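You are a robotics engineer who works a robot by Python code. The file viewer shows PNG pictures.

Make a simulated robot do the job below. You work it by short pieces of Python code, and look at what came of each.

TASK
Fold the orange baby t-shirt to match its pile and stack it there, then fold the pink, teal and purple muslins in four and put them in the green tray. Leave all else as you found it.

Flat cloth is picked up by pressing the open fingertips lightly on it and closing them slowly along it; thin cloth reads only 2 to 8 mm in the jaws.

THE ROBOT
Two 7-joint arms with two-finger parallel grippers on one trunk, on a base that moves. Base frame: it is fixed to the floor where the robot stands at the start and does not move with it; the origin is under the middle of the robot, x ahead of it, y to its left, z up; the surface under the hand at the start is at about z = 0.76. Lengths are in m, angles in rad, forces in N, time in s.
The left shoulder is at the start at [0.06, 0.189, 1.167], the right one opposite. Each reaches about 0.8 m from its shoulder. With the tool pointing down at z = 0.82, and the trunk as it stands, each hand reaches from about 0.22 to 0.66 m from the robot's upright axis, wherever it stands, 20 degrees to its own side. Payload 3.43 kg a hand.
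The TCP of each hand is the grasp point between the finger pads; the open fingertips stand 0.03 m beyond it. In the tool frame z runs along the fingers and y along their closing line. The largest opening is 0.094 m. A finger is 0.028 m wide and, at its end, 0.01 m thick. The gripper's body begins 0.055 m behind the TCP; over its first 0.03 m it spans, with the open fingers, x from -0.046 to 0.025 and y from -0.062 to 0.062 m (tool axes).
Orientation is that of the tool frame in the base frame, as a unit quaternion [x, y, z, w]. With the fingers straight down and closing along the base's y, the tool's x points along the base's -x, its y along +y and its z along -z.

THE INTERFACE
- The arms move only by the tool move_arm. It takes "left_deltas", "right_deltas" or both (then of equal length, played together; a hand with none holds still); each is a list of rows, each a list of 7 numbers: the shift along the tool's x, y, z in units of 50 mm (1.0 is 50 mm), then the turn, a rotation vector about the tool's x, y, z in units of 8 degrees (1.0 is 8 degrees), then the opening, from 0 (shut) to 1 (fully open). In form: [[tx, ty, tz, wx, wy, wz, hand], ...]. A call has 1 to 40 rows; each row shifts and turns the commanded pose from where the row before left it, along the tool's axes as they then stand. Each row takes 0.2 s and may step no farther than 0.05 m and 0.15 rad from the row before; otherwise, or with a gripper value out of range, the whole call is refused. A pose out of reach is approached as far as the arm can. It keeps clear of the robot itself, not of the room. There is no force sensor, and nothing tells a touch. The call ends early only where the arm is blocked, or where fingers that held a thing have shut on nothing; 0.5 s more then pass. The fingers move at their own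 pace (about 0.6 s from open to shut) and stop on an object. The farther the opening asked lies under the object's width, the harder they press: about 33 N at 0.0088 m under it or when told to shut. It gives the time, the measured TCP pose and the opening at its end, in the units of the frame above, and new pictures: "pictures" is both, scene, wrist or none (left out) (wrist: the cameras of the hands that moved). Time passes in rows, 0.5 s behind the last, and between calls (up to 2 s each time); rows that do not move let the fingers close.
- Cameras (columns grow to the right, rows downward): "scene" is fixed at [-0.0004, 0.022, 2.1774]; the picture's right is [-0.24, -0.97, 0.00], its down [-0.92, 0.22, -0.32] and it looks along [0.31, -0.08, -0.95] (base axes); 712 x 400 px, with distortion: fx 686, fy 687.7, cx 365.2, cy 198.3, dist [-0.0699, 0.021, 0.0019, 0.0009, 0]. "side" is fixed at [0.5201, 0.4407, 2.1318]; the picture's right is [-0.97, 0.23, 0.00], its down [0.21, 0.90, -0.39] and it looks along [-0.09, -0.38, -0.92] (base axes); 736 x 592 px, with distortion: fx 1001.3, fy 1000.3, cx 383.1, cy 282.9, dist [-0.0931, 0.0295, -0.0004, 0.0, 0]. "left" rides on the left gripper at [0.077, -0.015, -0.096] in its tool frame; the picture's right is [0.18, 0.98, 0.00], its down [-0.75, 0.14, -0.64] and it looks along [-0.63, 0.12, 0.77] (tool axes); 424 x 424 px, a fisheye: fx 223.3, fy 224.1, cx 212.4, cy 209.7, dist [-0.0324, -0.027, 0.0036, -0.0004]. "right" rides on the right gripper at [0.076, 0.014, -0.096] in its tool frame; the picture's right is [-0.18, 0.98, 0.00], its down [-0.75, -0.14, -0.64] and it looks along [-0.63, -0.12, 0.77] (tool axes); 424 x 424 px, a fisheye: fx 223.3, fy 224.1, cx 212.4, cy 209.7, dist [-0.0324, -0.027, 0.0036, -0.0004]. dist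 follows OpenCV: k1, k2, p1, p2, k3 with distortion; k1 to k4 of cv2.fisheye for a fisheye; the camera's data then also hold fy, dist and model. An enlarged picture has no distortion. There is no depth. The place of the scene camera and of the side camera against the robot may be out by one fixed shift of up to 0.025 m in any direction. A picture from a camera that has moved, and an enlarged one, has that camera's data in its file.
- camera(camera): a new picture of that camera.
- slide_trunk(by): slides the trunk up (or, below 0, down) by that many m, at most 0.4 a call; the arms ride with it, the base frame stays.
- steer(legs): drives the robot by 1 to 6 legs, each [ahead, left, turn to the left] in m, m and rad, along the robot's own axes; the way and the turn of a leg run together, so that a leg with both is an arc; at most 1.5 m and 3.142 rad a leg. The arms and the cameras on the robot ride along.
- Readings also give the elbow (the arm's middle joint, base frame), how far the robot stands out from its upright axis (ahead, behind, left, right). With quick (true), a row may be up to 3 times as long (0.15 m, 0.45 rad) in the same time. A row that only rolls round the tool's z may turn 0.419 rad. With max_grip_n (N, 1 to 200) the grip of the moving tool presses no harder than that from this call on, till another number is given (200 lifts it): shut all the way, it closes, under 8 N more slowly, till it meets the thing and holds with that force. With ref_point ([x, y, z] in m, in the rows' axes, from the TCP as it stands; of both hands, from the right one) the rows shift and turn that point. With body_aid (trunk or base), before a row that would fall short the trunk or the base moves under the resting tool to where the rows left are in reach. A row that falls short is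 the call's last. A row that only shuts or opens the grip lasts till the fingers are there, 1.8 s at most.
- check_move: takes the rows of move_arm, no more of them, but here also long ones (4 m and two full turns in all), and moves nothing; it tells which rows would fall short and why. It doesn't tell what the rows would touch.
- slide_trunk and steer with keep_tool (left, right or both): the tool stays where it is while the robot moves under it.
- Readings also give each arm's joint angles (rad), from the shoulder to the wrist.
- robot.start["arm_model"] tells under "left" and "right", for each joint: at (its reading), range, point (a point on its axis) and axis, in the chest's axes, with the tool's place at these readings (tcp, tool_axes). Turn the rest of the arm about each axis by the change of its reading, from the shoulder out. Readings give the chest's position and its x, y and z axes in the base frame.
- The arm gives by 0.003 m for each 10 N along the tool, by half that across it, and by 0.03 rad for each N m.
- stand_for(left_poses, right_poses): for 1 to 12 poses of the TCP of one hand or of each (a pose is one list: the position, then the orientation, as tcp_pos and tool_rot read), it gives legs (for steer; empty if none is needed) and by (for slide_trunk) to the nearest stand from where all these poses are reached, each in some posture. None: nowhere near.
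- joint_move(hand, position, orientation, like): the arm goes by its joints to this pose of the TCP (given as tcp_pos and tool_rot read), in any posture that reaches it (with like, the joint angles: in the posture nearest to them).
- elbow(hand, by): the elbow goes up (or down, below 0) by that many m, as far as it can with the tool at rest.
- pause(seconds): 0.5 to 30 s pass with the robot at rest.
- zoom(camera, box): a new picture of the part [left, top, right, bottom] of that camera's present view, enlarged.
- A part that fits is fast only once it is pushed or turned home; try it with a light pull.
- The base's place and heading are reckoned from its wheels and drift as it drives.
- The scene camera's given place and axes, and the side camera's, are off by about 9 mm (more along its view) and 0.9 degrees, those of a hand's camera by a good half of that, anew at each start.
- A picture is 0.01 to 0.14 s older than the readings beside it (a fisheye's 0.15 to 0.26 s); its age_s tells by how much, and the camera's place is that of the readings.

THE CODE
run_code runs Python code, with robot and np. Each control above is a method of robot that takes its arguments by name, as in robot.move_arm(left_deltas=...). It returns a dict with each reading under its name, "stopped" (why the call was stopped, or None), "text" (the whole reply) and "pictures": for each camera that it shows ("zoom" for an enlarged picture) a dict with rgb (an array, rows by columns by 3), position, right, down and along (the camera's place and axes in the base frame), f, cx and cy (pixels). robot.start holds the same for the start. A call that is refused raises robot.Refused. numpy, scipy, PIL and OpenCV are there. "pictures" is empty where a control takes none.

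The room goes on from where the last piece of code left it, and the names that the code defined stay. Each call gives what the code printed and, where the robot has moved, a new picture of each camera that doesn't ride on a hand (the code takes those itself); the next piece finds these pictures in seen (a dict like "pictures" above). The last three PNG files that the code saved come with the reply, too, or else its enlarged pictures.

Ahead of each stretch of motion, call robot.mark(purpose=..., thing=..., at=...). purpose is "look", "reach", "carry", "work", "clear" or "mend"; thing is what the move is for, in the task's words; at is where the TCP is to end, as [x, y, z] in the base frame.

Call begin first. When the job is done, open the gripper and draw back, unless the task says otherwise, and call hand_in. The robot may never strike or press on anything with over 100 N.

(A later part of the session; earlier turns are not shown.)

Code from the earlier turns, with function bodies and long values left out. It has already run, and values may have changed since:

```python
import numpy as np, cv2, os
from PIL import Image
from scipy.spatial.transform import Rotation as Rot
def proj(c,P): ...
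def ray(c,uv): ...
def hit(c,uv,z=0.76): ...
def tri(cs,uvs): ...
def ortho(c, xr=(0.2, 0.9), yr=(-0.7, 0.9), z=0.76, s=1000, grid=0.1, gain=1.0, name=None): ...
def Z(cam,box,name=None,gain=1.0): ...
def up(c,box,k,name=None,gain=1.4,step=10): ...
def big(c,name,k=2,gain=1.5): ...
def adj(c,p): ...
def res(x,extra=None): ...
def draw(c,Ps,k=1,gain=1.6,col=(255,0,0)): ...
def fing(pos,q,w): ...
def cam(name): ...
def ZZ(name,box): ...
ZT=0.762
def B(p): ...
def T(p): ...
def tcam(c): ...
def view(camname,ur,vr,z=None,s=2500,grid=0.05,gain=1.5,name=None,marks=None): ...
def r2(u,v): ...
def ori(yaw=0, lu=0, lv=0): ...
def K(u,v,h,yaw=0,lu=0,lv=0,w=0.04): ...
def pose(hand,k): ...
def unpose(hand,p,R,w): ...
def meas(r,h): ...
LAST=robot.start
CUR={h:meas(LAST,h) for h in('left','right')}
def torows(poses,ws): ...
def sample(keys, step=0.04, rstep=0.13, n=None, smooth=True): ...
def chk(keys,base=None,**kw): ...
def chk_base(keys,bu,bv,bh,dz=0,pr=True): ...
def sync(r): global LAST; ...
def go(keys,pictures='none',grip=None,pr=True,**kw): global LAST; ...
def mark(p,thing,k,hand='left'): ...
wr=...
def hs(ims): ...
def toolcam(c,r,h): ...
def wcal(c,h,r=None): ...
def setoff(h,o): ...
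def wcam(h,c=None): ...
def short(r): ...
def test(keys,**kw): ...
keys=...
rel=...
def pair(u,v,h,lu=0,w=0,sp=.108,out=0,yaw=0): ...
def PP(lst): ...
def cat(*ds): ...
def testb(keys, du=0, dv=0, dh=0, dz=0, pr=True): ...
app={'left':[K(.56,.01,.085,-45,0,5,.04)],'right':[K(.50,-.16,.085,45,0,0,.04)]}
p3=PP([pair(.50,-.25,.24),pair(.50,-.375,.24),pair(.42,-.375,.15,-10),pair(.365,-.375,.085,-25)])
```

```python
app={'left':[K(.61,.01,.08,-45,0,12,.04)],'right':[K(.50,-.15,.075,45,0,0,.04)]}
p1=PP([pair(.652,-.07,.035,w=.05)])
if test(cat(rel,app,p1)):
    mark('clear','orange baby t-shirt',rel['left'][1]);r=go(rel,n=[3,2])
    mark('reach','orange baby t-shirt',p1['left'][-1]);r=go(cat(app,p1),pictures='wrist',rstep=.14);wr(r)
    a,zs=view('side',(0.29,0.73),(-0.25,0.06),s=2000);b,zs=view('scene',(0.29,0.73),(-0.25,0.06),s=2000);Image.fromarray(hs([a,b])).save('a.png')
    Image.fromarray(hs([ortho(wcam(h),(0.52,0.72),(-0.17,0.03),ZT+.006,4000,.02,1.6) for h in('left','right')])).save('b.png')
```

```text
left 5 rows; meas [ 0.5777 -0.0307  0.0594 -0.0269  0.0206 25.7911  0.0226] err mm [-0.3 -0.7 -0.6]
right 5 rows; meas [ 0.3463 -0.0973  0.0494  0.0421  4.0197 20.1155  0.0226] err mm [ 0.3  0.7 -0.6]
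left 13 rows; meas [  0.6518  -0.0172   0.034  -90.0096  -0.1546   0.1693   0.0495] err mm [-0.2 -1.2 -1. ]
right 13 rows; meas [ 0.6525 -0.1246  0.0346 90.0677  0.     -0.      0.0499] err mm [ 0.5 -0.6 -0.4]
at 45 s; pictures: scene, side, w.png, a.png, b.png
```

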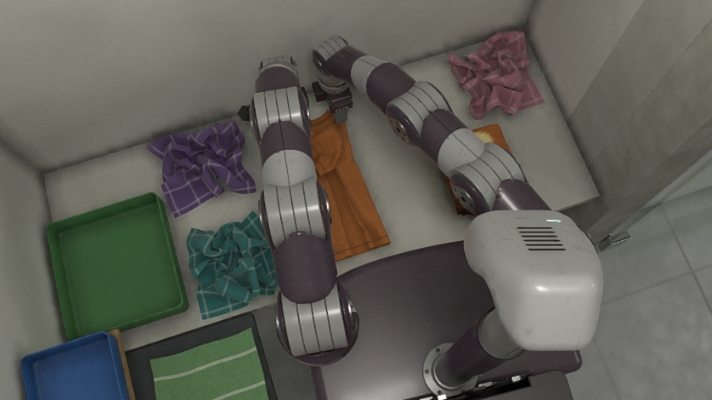

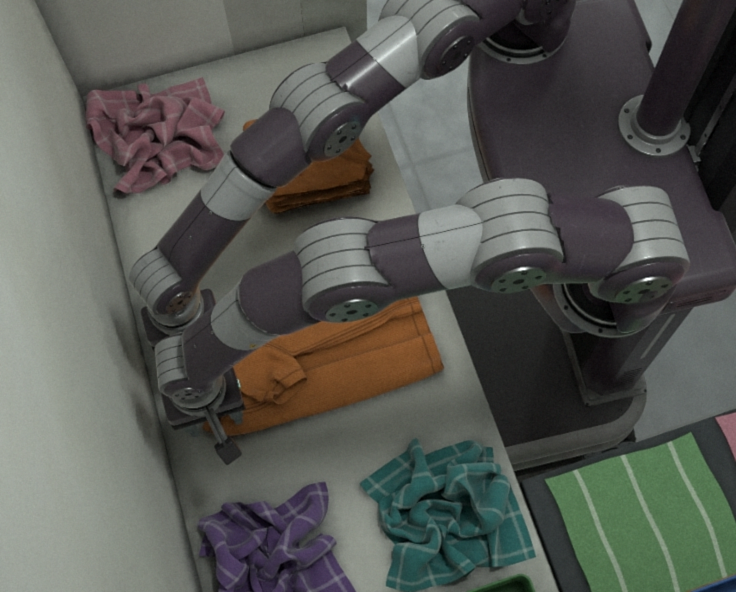

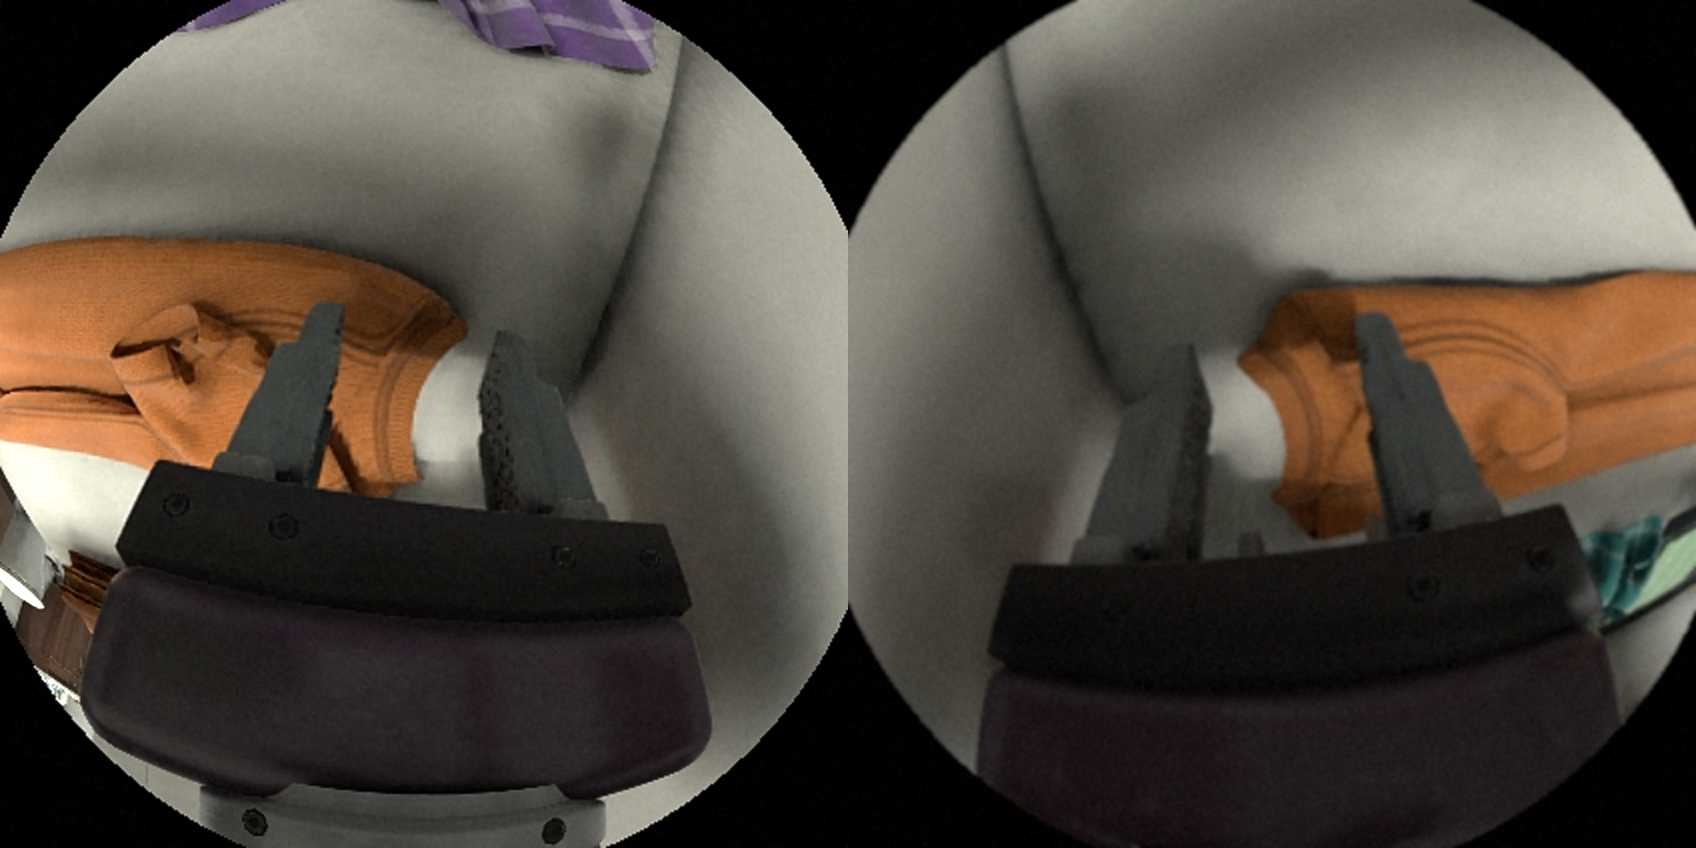

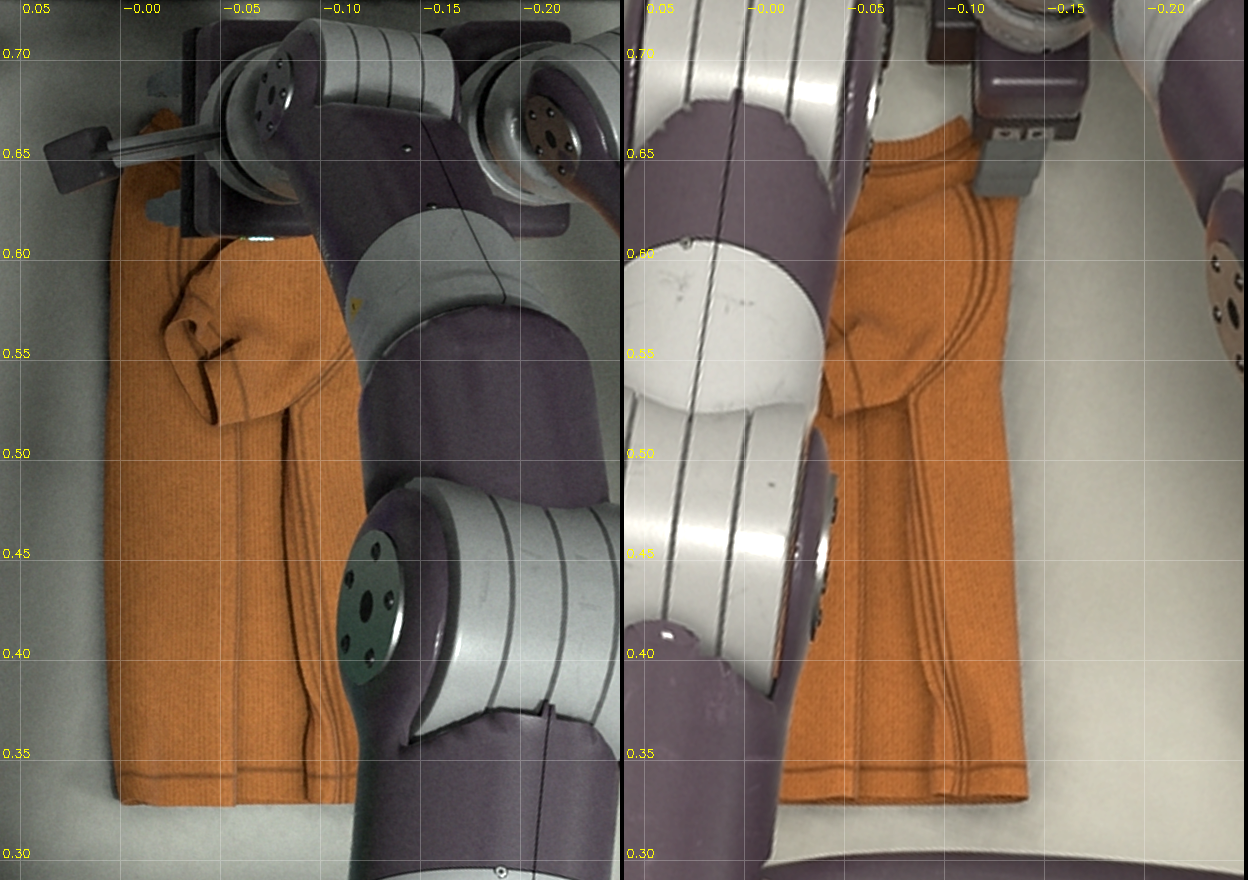

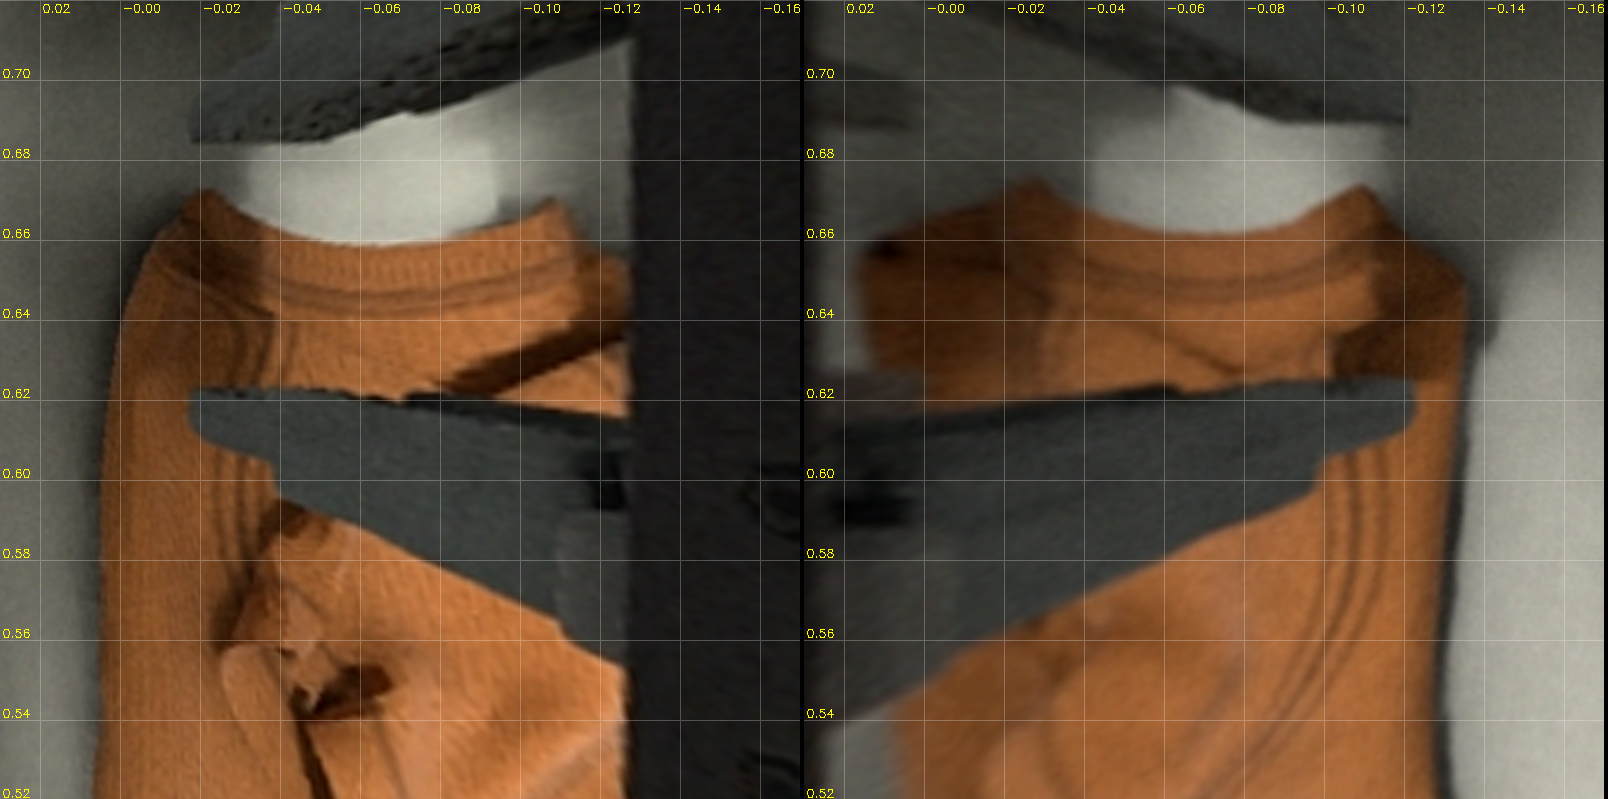

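```python
keys={'left':[K(.651,-.016,.014,-90,1,0,.048),K(.651,-.016,.004,-90,1,0,.048)],'right':[K(.648,-.121,.014,90,1,0,.048),K(.648,-.121,.004,90,1,0,.048)]}
r=go(keys,step=[.025,.008],pictures='wrist');wr(r,gain=2.2)
```

```text
left 3 rows; meas [  0.6503  -0.0172   0.0063 -90.0096   1.2185   0.0257   0.0468] err mm [-0.7 -1.2  2.3]
right 3 rows; meas [ 0.6467 -0.1222  0.0137 90.0677  0.9857  0.2802  0.0499] err mm [-1.3 -1.2  9.7]
at 46 s; pictures: scene, side, w.png
```

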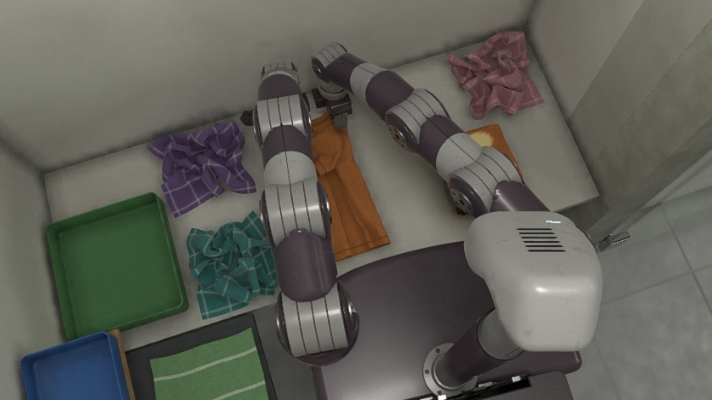

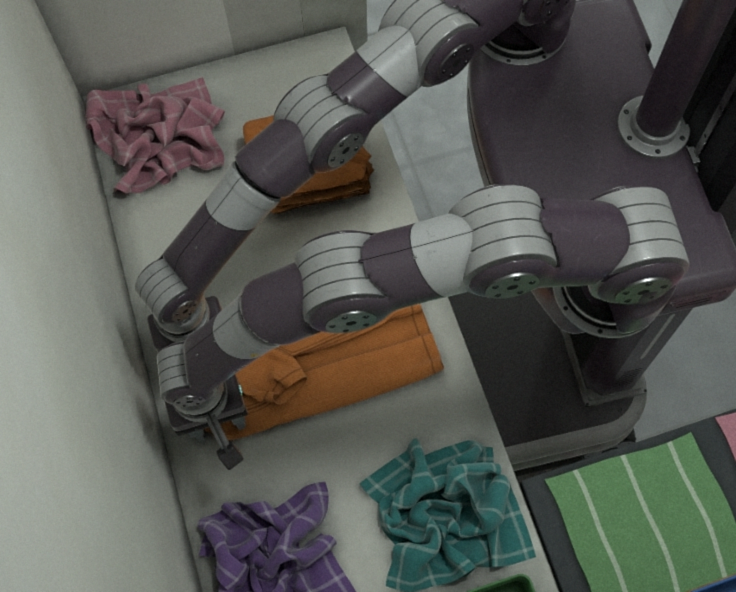

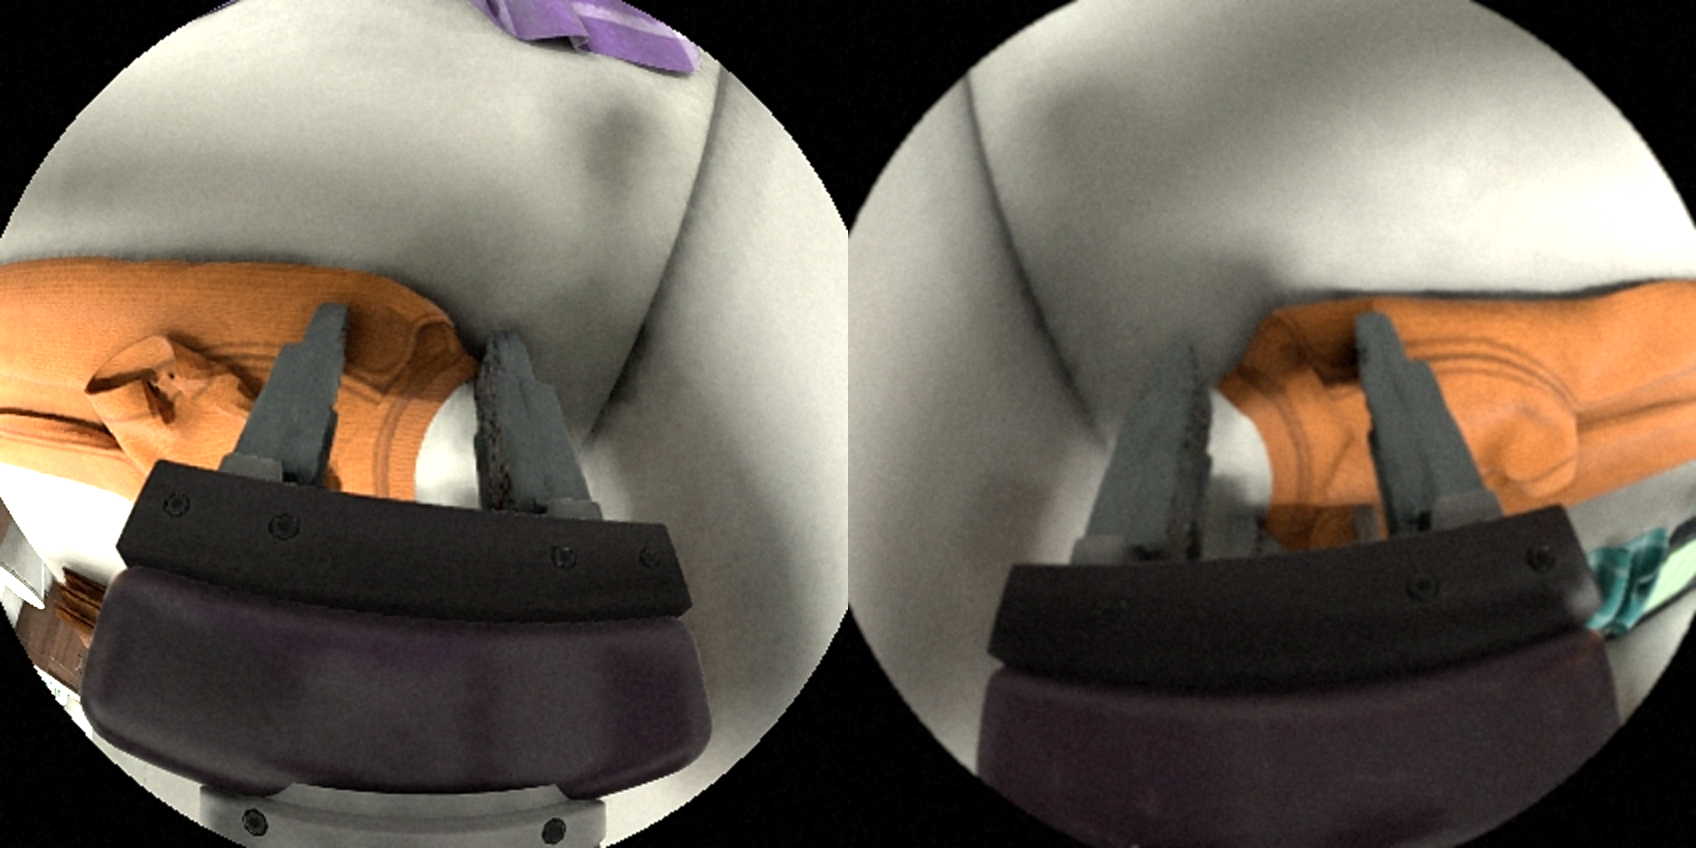

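```python
print(r['text'])
Image.fromarray(hs([big(Z('left',[130,120,290,260]),None,2,2.4),big(Z('right',[140,120,300,260]),None,2,2.4)])).save('w.png')
```

```text
t: 45.8
left_tcp_pos: [0.6551, 0.0393, 0.7973]
left_tool_rot: [0.674, 0.738, -0.008, -0.007]
left_grip_width: 0.0468
left_joint angles: [-0.047, 1.157, 0.414, 0.904, 0.002, 0.684, -1.435]
left_elbow: [0.4629, 0.0479, 1.1949]
right_tcp_pos: [0.659, -0.0666, 0.8037]
right_tool_rot: [0.739, -0.674, -0.004, 0.008]
right_grip_width: 0.0499
right_joint angles: [-0.461, 1.55, 0.005, 0.625, 0.002, 0.976, -1.201]
right_elbow: [0.4443, -0.174, 1.137]
right hand out of reach, approached as far as the arm can: row 2 (row 2: joint 6 at its end (1 is at the shoulder); short by 0.008 m and 0.0 rad)
left joints allow a turn about the tool's z of: [1.571, -4.363]
right joints allow a turn about the tool's z of: [2.443, -1.745]
trunk travel left (down, up): [-0.742, 0.248]
robot x, y, heading: [0.0998, -0.1221, 0.001]
stands out: [0.62, 0.25, 0.27, 0.28]
chest position: [0.1018, -0.126, 1.1659]
chest axes: [[1.0, 0.001, -0.0024], [-0.001, 1.0, -0.0005], [0.0024, 0.0005, 1.0]]
at 46 s; pictures: w.png
```

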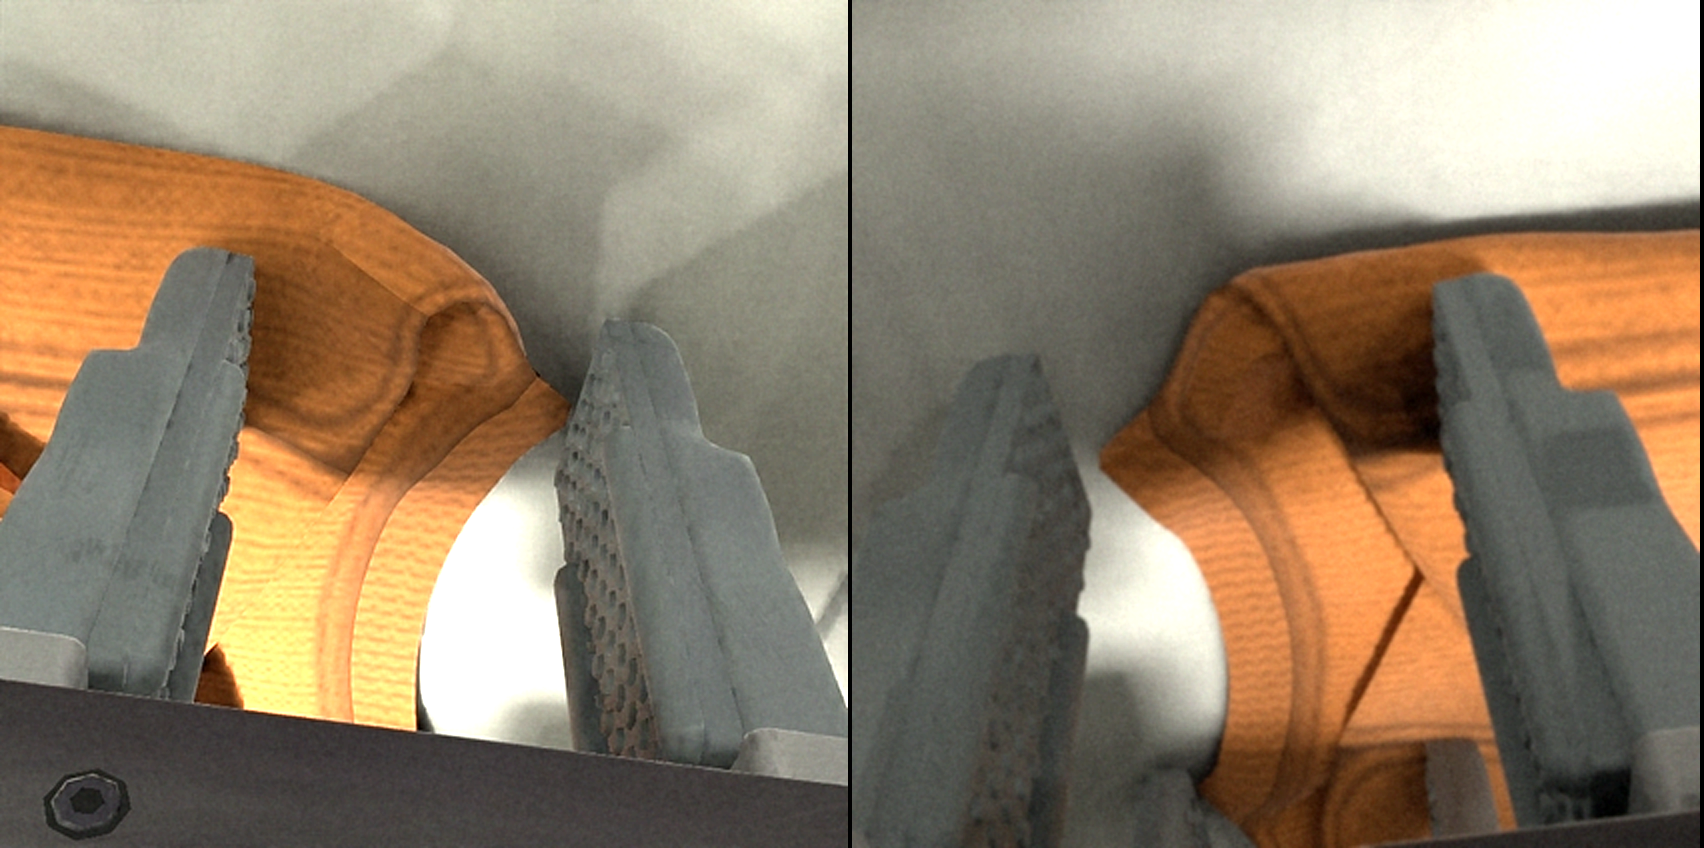

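```python
sync(r)
def go(keys,pictures='none',grip=None,pr=True,check=True,**kw):
    global LAST
    if check and not test(keys,**kw): raise RuntimeError('not in reach; nothing moved')
    out=sample(keys,**kw);rows={h:torows([pose(h,k) for k in s],s[1:,6]) for h,s in out.items()}
    N=len(next(iter(rows.values())))
    for i in range(0,N,40):
        a={h+'_deltas':v[i:i+40] for h,v in rows.items()}
        if grip: a['max_grip_n']=grip
        if pictures!='none' and i+40>=N: a['pictures']=pictures
        r=robot.move_arm(**a);LAST=r
        if r['stopped'] or 'out of reach' in r['text']:
            print('STOPPED',N,'rows',[l for l in r['text'].split('\n') if 'stopped' in l or 'reach' in l])
            for h,s in out.items():
                CUR[h]=meas(r,h);print(h,CUR[h])
                if s[-1][6]==0 and s[0][6]==0: CUR[h][6]=0
            raise RuntimeError('stopped')
    for h,s in out.items():
        CUR[h]=s[-1].copy();m=meas(r,h)
        if pr: print(h,N,'rows; meas',m,'err mm',np.round((m-CUR[h])[:3]*1000,1))
    return r
keys={'left':[K(.650,-.016,.003,-90,1,0,.047)],'right':[K(.647,-.121,.002,90,-0.5,-3.5,.049)]}
r=go(keys,step=.008)
```

```text
left 2 rows; meas [  0.6505  -0.017    0.0055 -89.9323   1.2175   0.0265   0.0468] err mm [ 0.5 -1.   2.5]
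right 2 rows; meas [ 0.6462 -0.1215  0.0039 89.8284 -0.6453 -3.3777  0.0499] err mm [-0.8 -0.5  1.9]
at 47 s; pictures: scene, side
```

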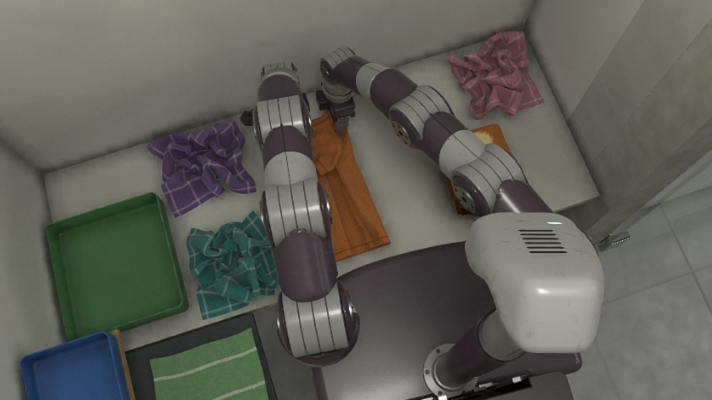

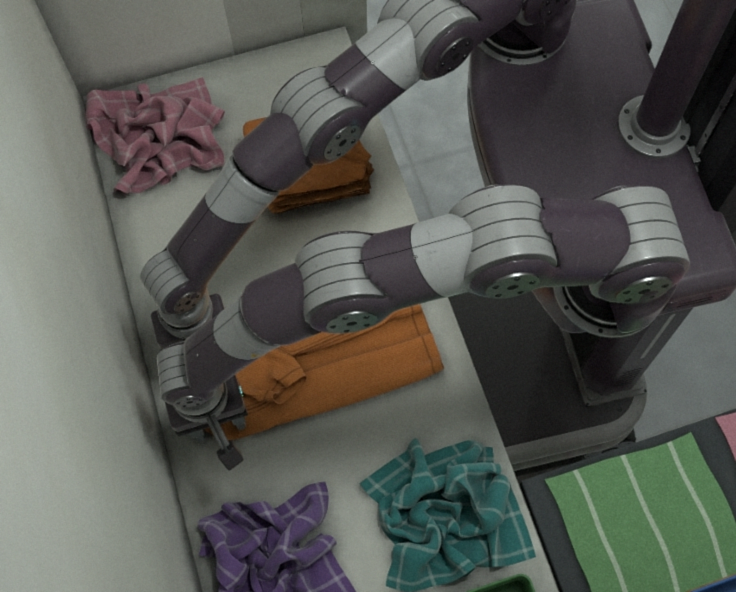

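```python
keys={'left':[K(.640,-.016,.0032,-90,1,0,0)],'right':[K(.636,-.121,.002,90,-0.5,-3.5,0)]}
r=go(keys,n=[8],pictures='wrist')
def wz(name='w.png',gain=2.0):
    Image.fromarray(hs([big(Z('left',[130,110,290,250]),None,1.6,gain),big(Z('right',[130,110,290,250]),None,1.6,gain)])).save(name)
wz()
a,zs=view('side',(0.29,0.73),(-0.25,0.06),s=2000);b,zs=view('scene',(0.29,0.73),(-0.25,0.06),s=2000);Image.fromarray(hs([a,b])).save('a.png')
```

```text
left 8 rows; meas [  0.6425  -0.0164   0.0062 -90.0942   0.4931   0.1394   0.0074] err mm [ 2.5 -0.4  3. ]
right 8 rows; meas [ 0.6355 -0.121   0.0033 89.8284 -0.7452 -3.7784  0.002 ] err mm [-0.5  0.   1.3]
at 49 s; pictures: scene, side, w.png, a.png
```

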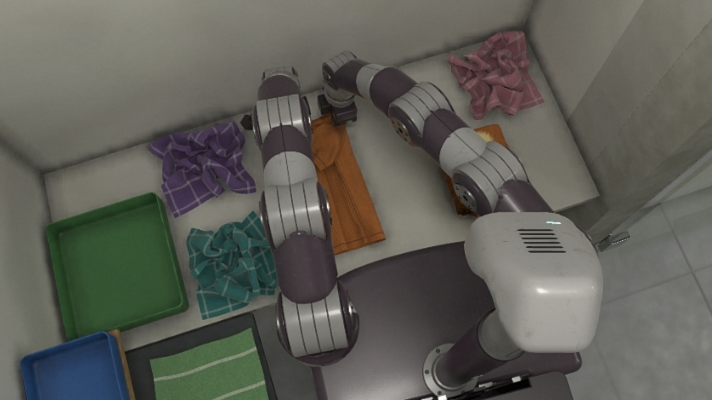

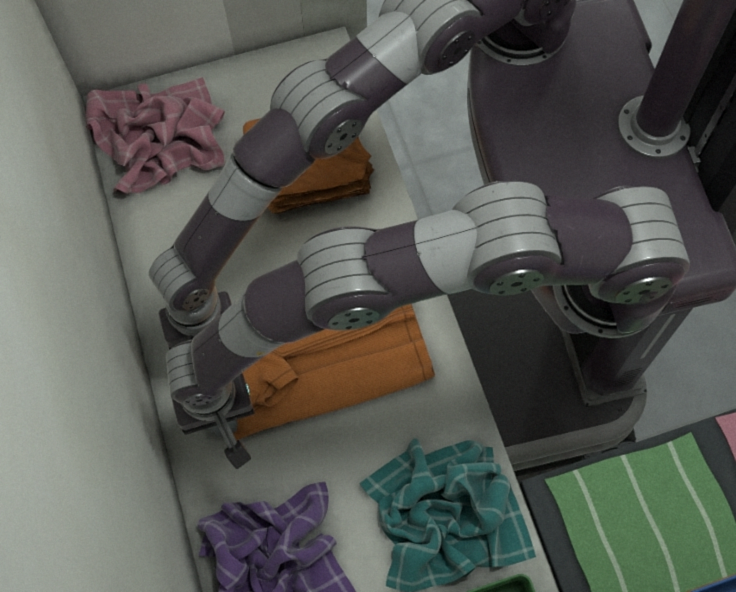

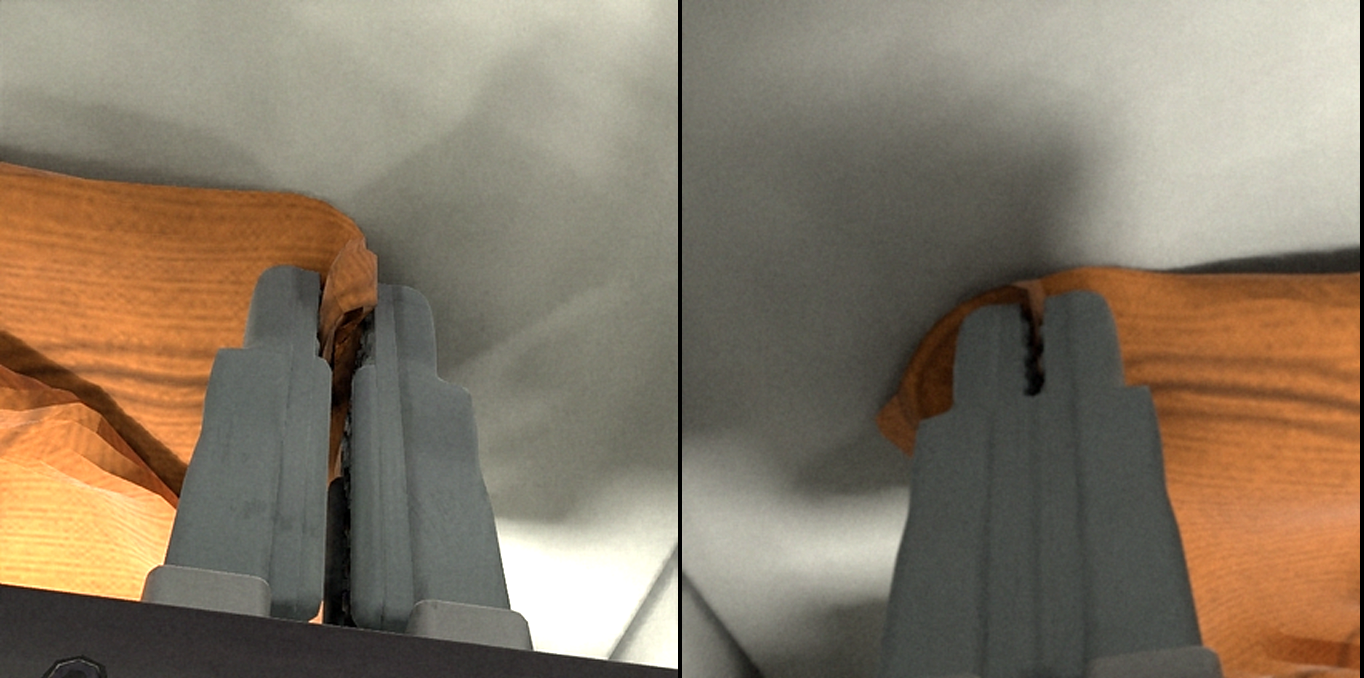

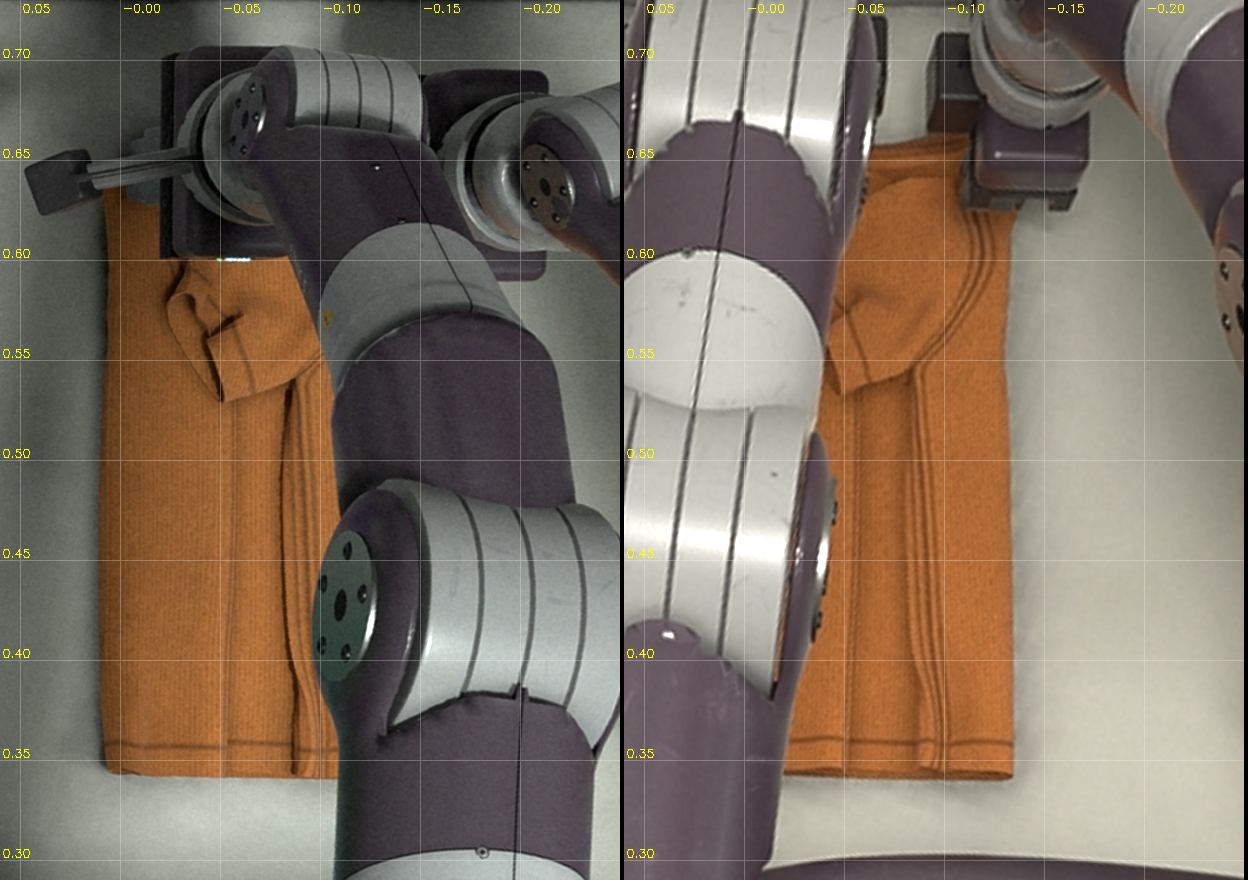

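```python
keys={'left':[K(.625,-.016,.04,-90,0,0,0),K(.57,-.015,.09,-90,0,0,0),K(.51,-.014,.115,-90,0,0,0)],'right':[K(.621,-.121,.04,90,0,-2,0),K(.568,-.120,.09,90,0,0,0),K(.508,-.119,.115,90,0,0,0)]}
mark('work','orange baby t-shirt',K(.372,-.013,.025,-90))
r=go(keys,step=.024,pictures='wrist');wr(r,gain=2)
```

```text
left 9 rows; meas [  0.5081  -0.0136   0.1143 -90.0942  -0.3237   0.015    0.0043] err mm [-1.9  0.4 -0.7]
right 9 rows; meas [ 0.5063 -0.1189  0.1156 89.7439 -0.3391 -0.3083  0.002 ] err mm [-1.7  0.1  0.6]
at 52 s; pictures: scene, side, w.png
```

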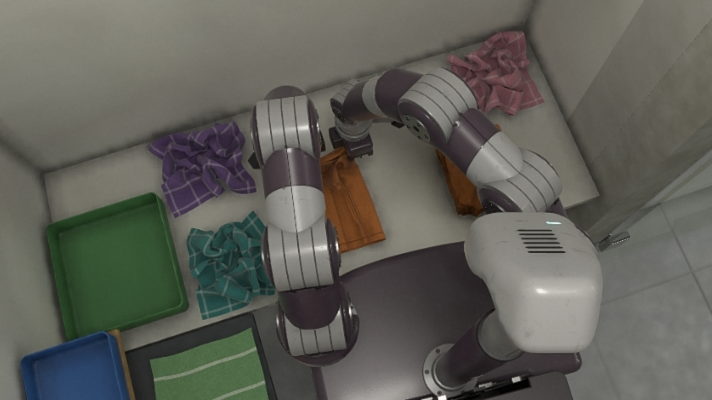

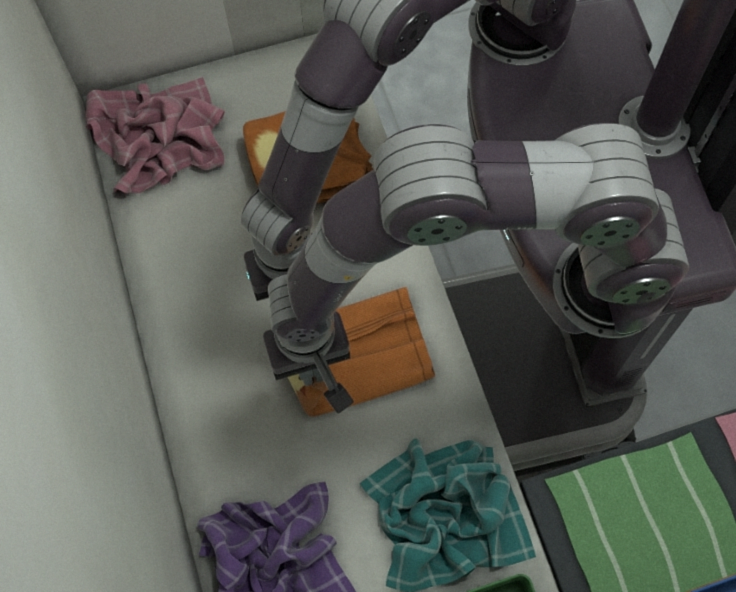

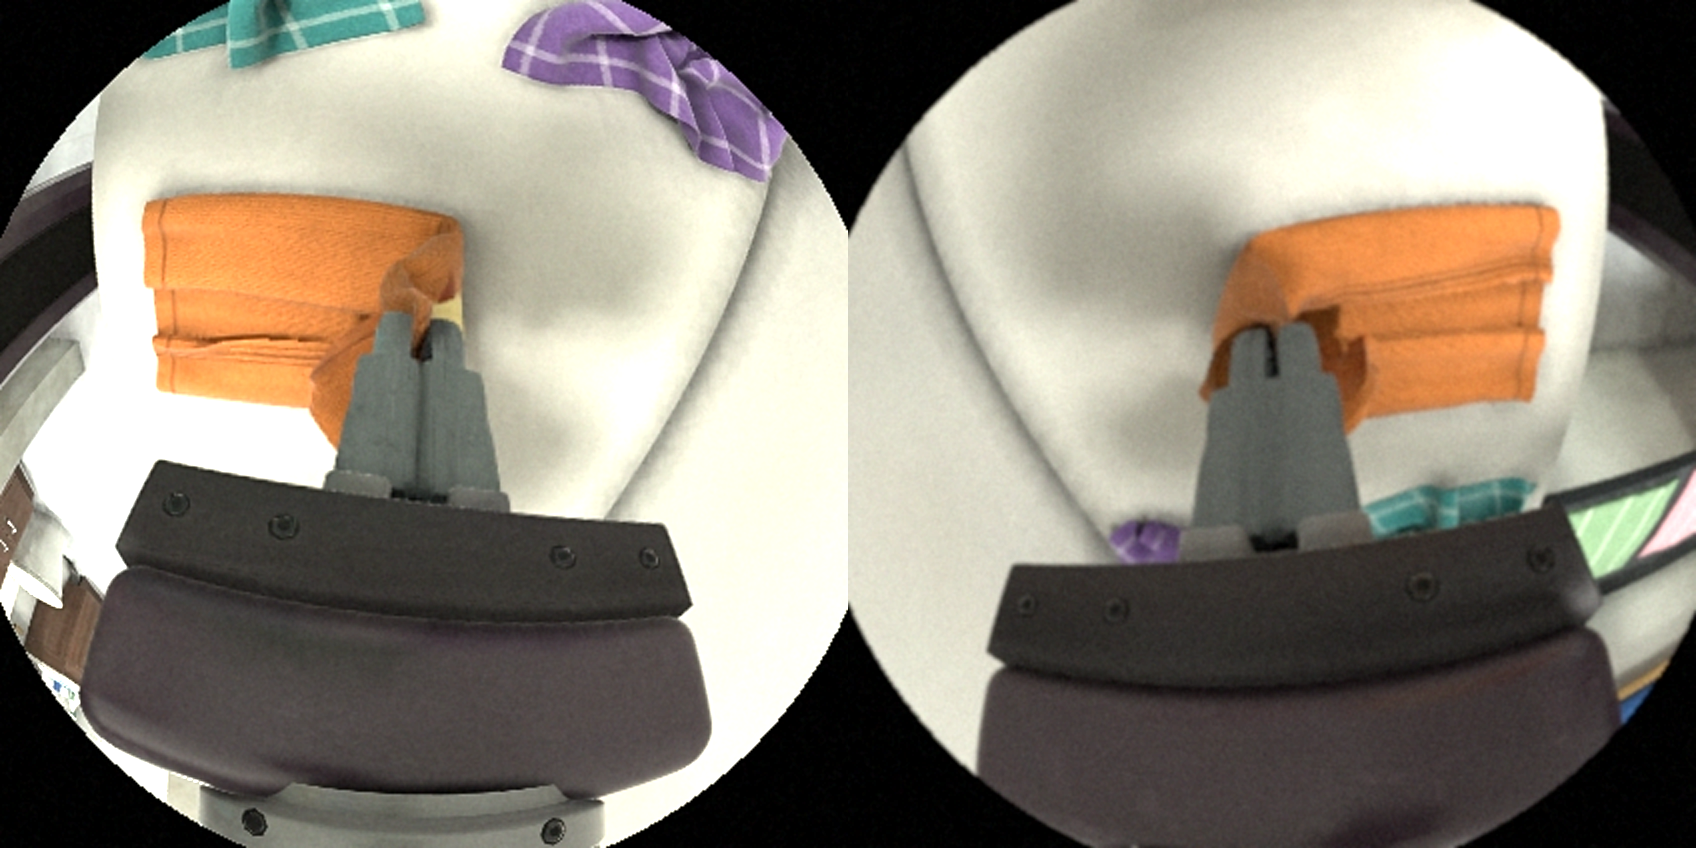

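```python
for lu in(-14,-10,-7,-4,0):
    keys={'left':[K(.44,-.013,.088,-90,lu*.4,0,0),K(.392,-.012,.05,-90,lu*.8,0,0),K(.372,-.012,.027,-90,lu,0,0)],'right':[K(.438,-.118,.088,90,lu*.4,0,0),K(.39,-.118,.05,90,lu*.8,0,0),K(.368,-.118,.029,90,lu,0,0)]}
    if test(keys,step=.02):break
print(lu)
r=go(keys,step=.02,pictures='wrist');wr(r,gain=1.8)
a,zs=view('side',(0.29,0.56),(-0.20,0.06),s=3000);b,zs=view('scene',(0.29,0.56),(-0.20,0.06),s=3000);Image.fromarray(hs([a,b])).save('a.png')
```

```text
10 rows left hand would fall short: row 8 (row 8: joint 3 at its end (1 is at the shoulder); short by 0.014 m and 0.017 rad
10 rows left hand would fall short: row 8 (row 8: joint 3 at its end (1 is at the shoulder); short by 0.004 m and 0.0 rad
10 rows left hand would fall short: row 9 (row 9: joint 3 at its end (1 is at the shoulder); short by 0.005 m and 0.0 rad
-4
left 10 rows; meas [  0.3705  -0.0112   0.0259 -90.0096  -4.0551   0.0222   0.0043] err mm [-1.5  0.8 -1.1]
right 10 rows; meas [ 0.3664 -0.1177  0.028  89.8284 -4.1476 -0.2111  0.002 ] err mm [-1.6  0.3 -1. ]
at 55 s; pictures: scene, side, w.png, a.png
```

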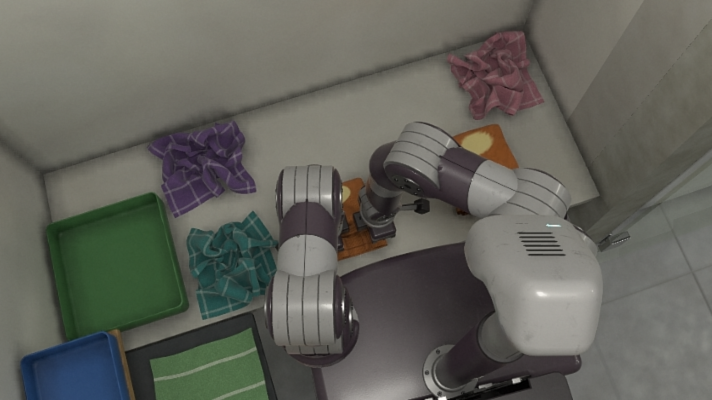

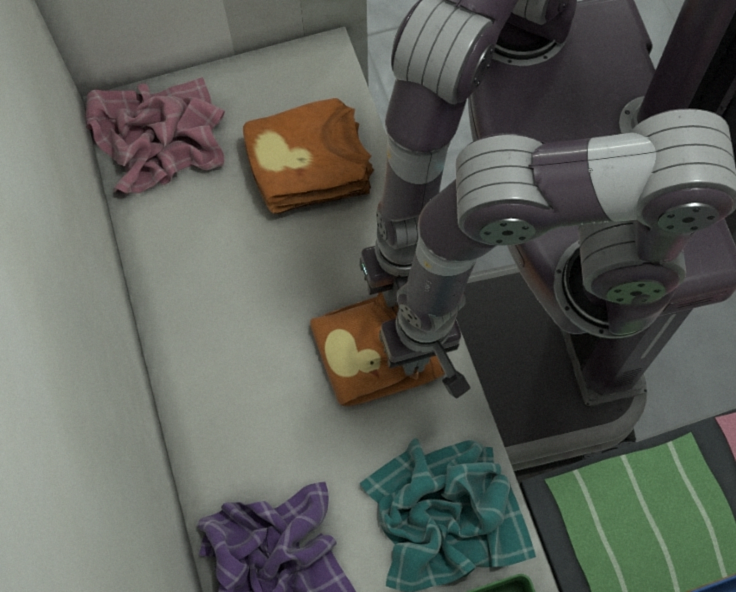

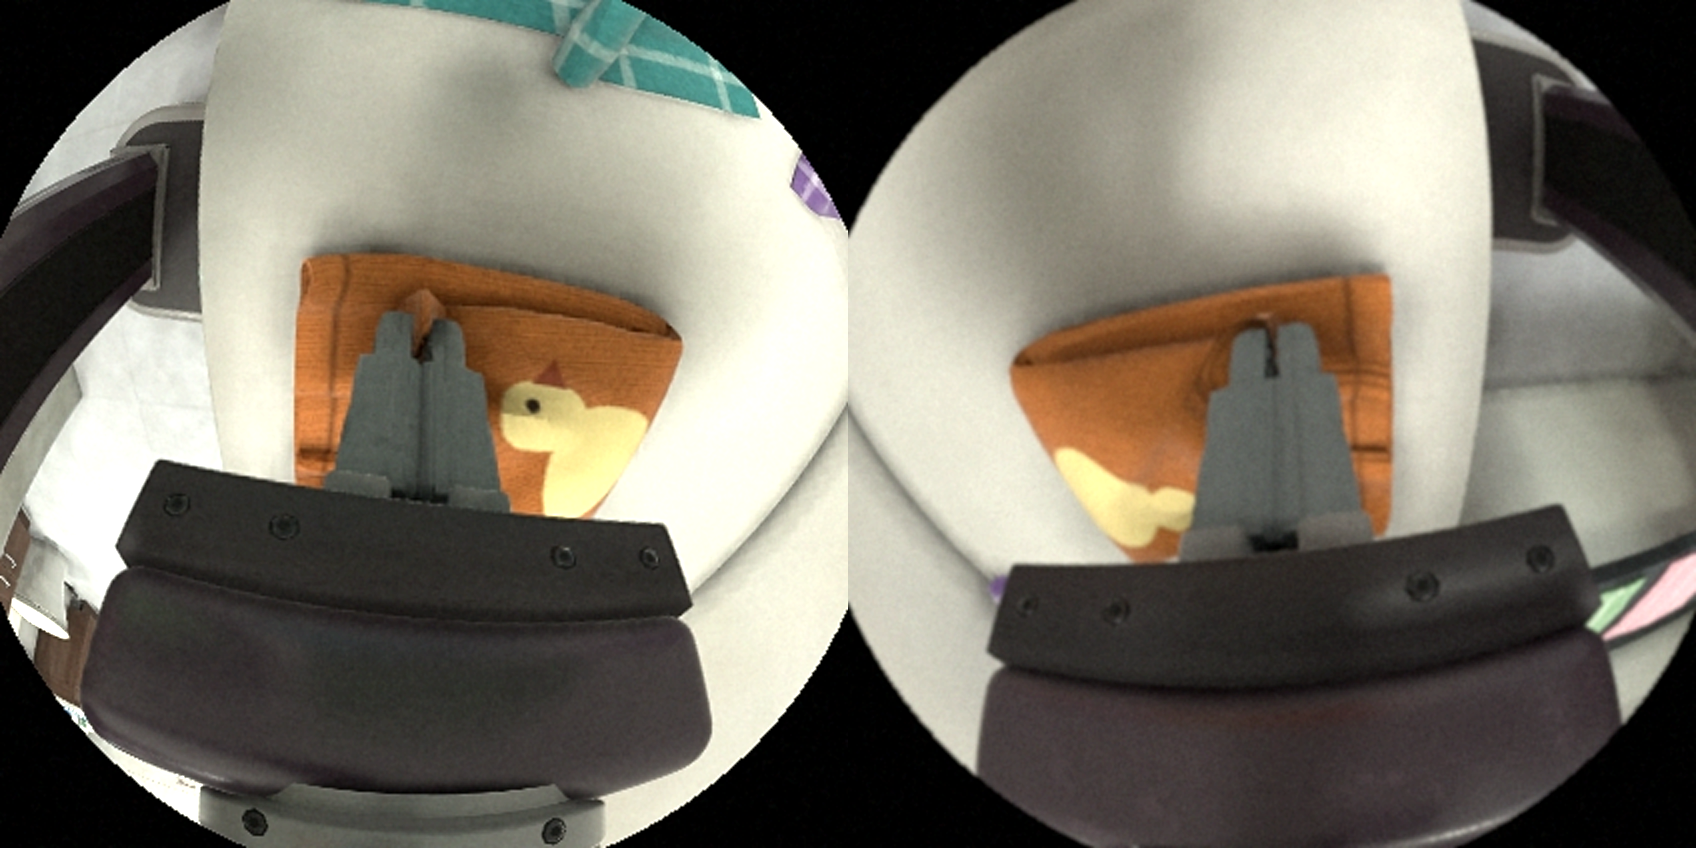

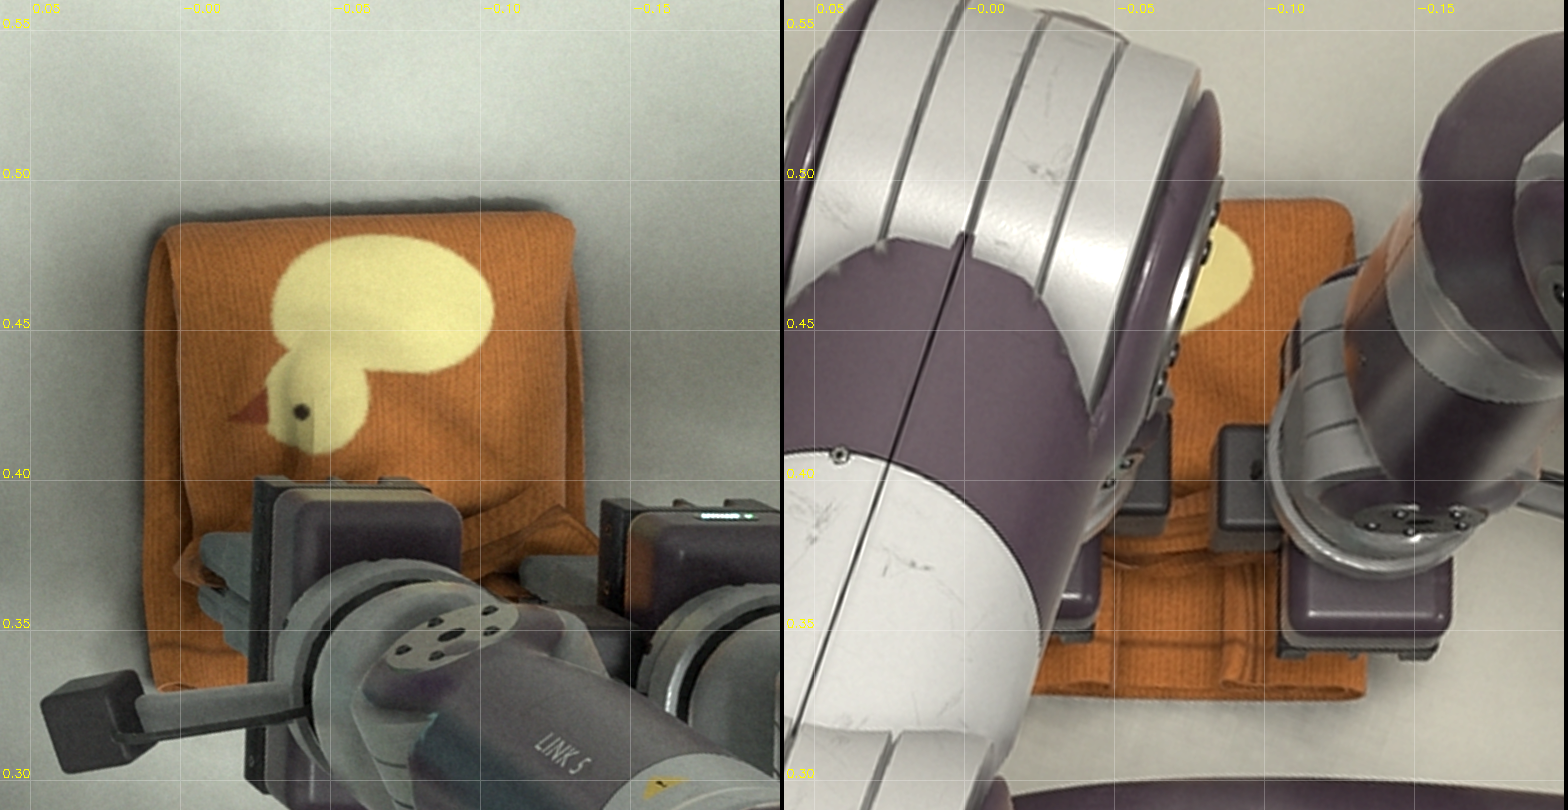

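```python
keys={'left':[K(.366,-.012,.027,-90,-3,0,.022),K(.352,-.012,.06,-90,0,0,.05)],'right':[K(.364,-.118,.029,90,-3,0,.018),K(.352,-.118,.06,90,0,0,.05)]}
if not test(keys,n=[3,3]):
    for h in keys: keys[h][1][0]=.362
mark('clear','orange baby t-shirt',keys['left'][-1])
r=go(keys,n=[3,3],pictures='wrist');wr(r,gain=1.8)
a,zs=view('side',(0.29,0.56),(-0.20,0.06),s=3000);b,zs=view('scene',(0.29,0.56),(-0.20,0.06),s=3000);Image.fromarray(hs([a,b])).save('a.png')
```

```text
left 6 rows; meas [  0.3506  -0.0117   0.0578 -89.9323  -0.2319   0.2537   0.0503] err mm [-1.4  0.3 -2.2]
right 6 rows; meas [ 0.3509 -0.1169  0.0589 89.7439  0.0771 -0.0848  0.0503] err mm [-1.1  1.1 -1.1]
at 57 s; pictures: scene, side, w.png, a.png
```

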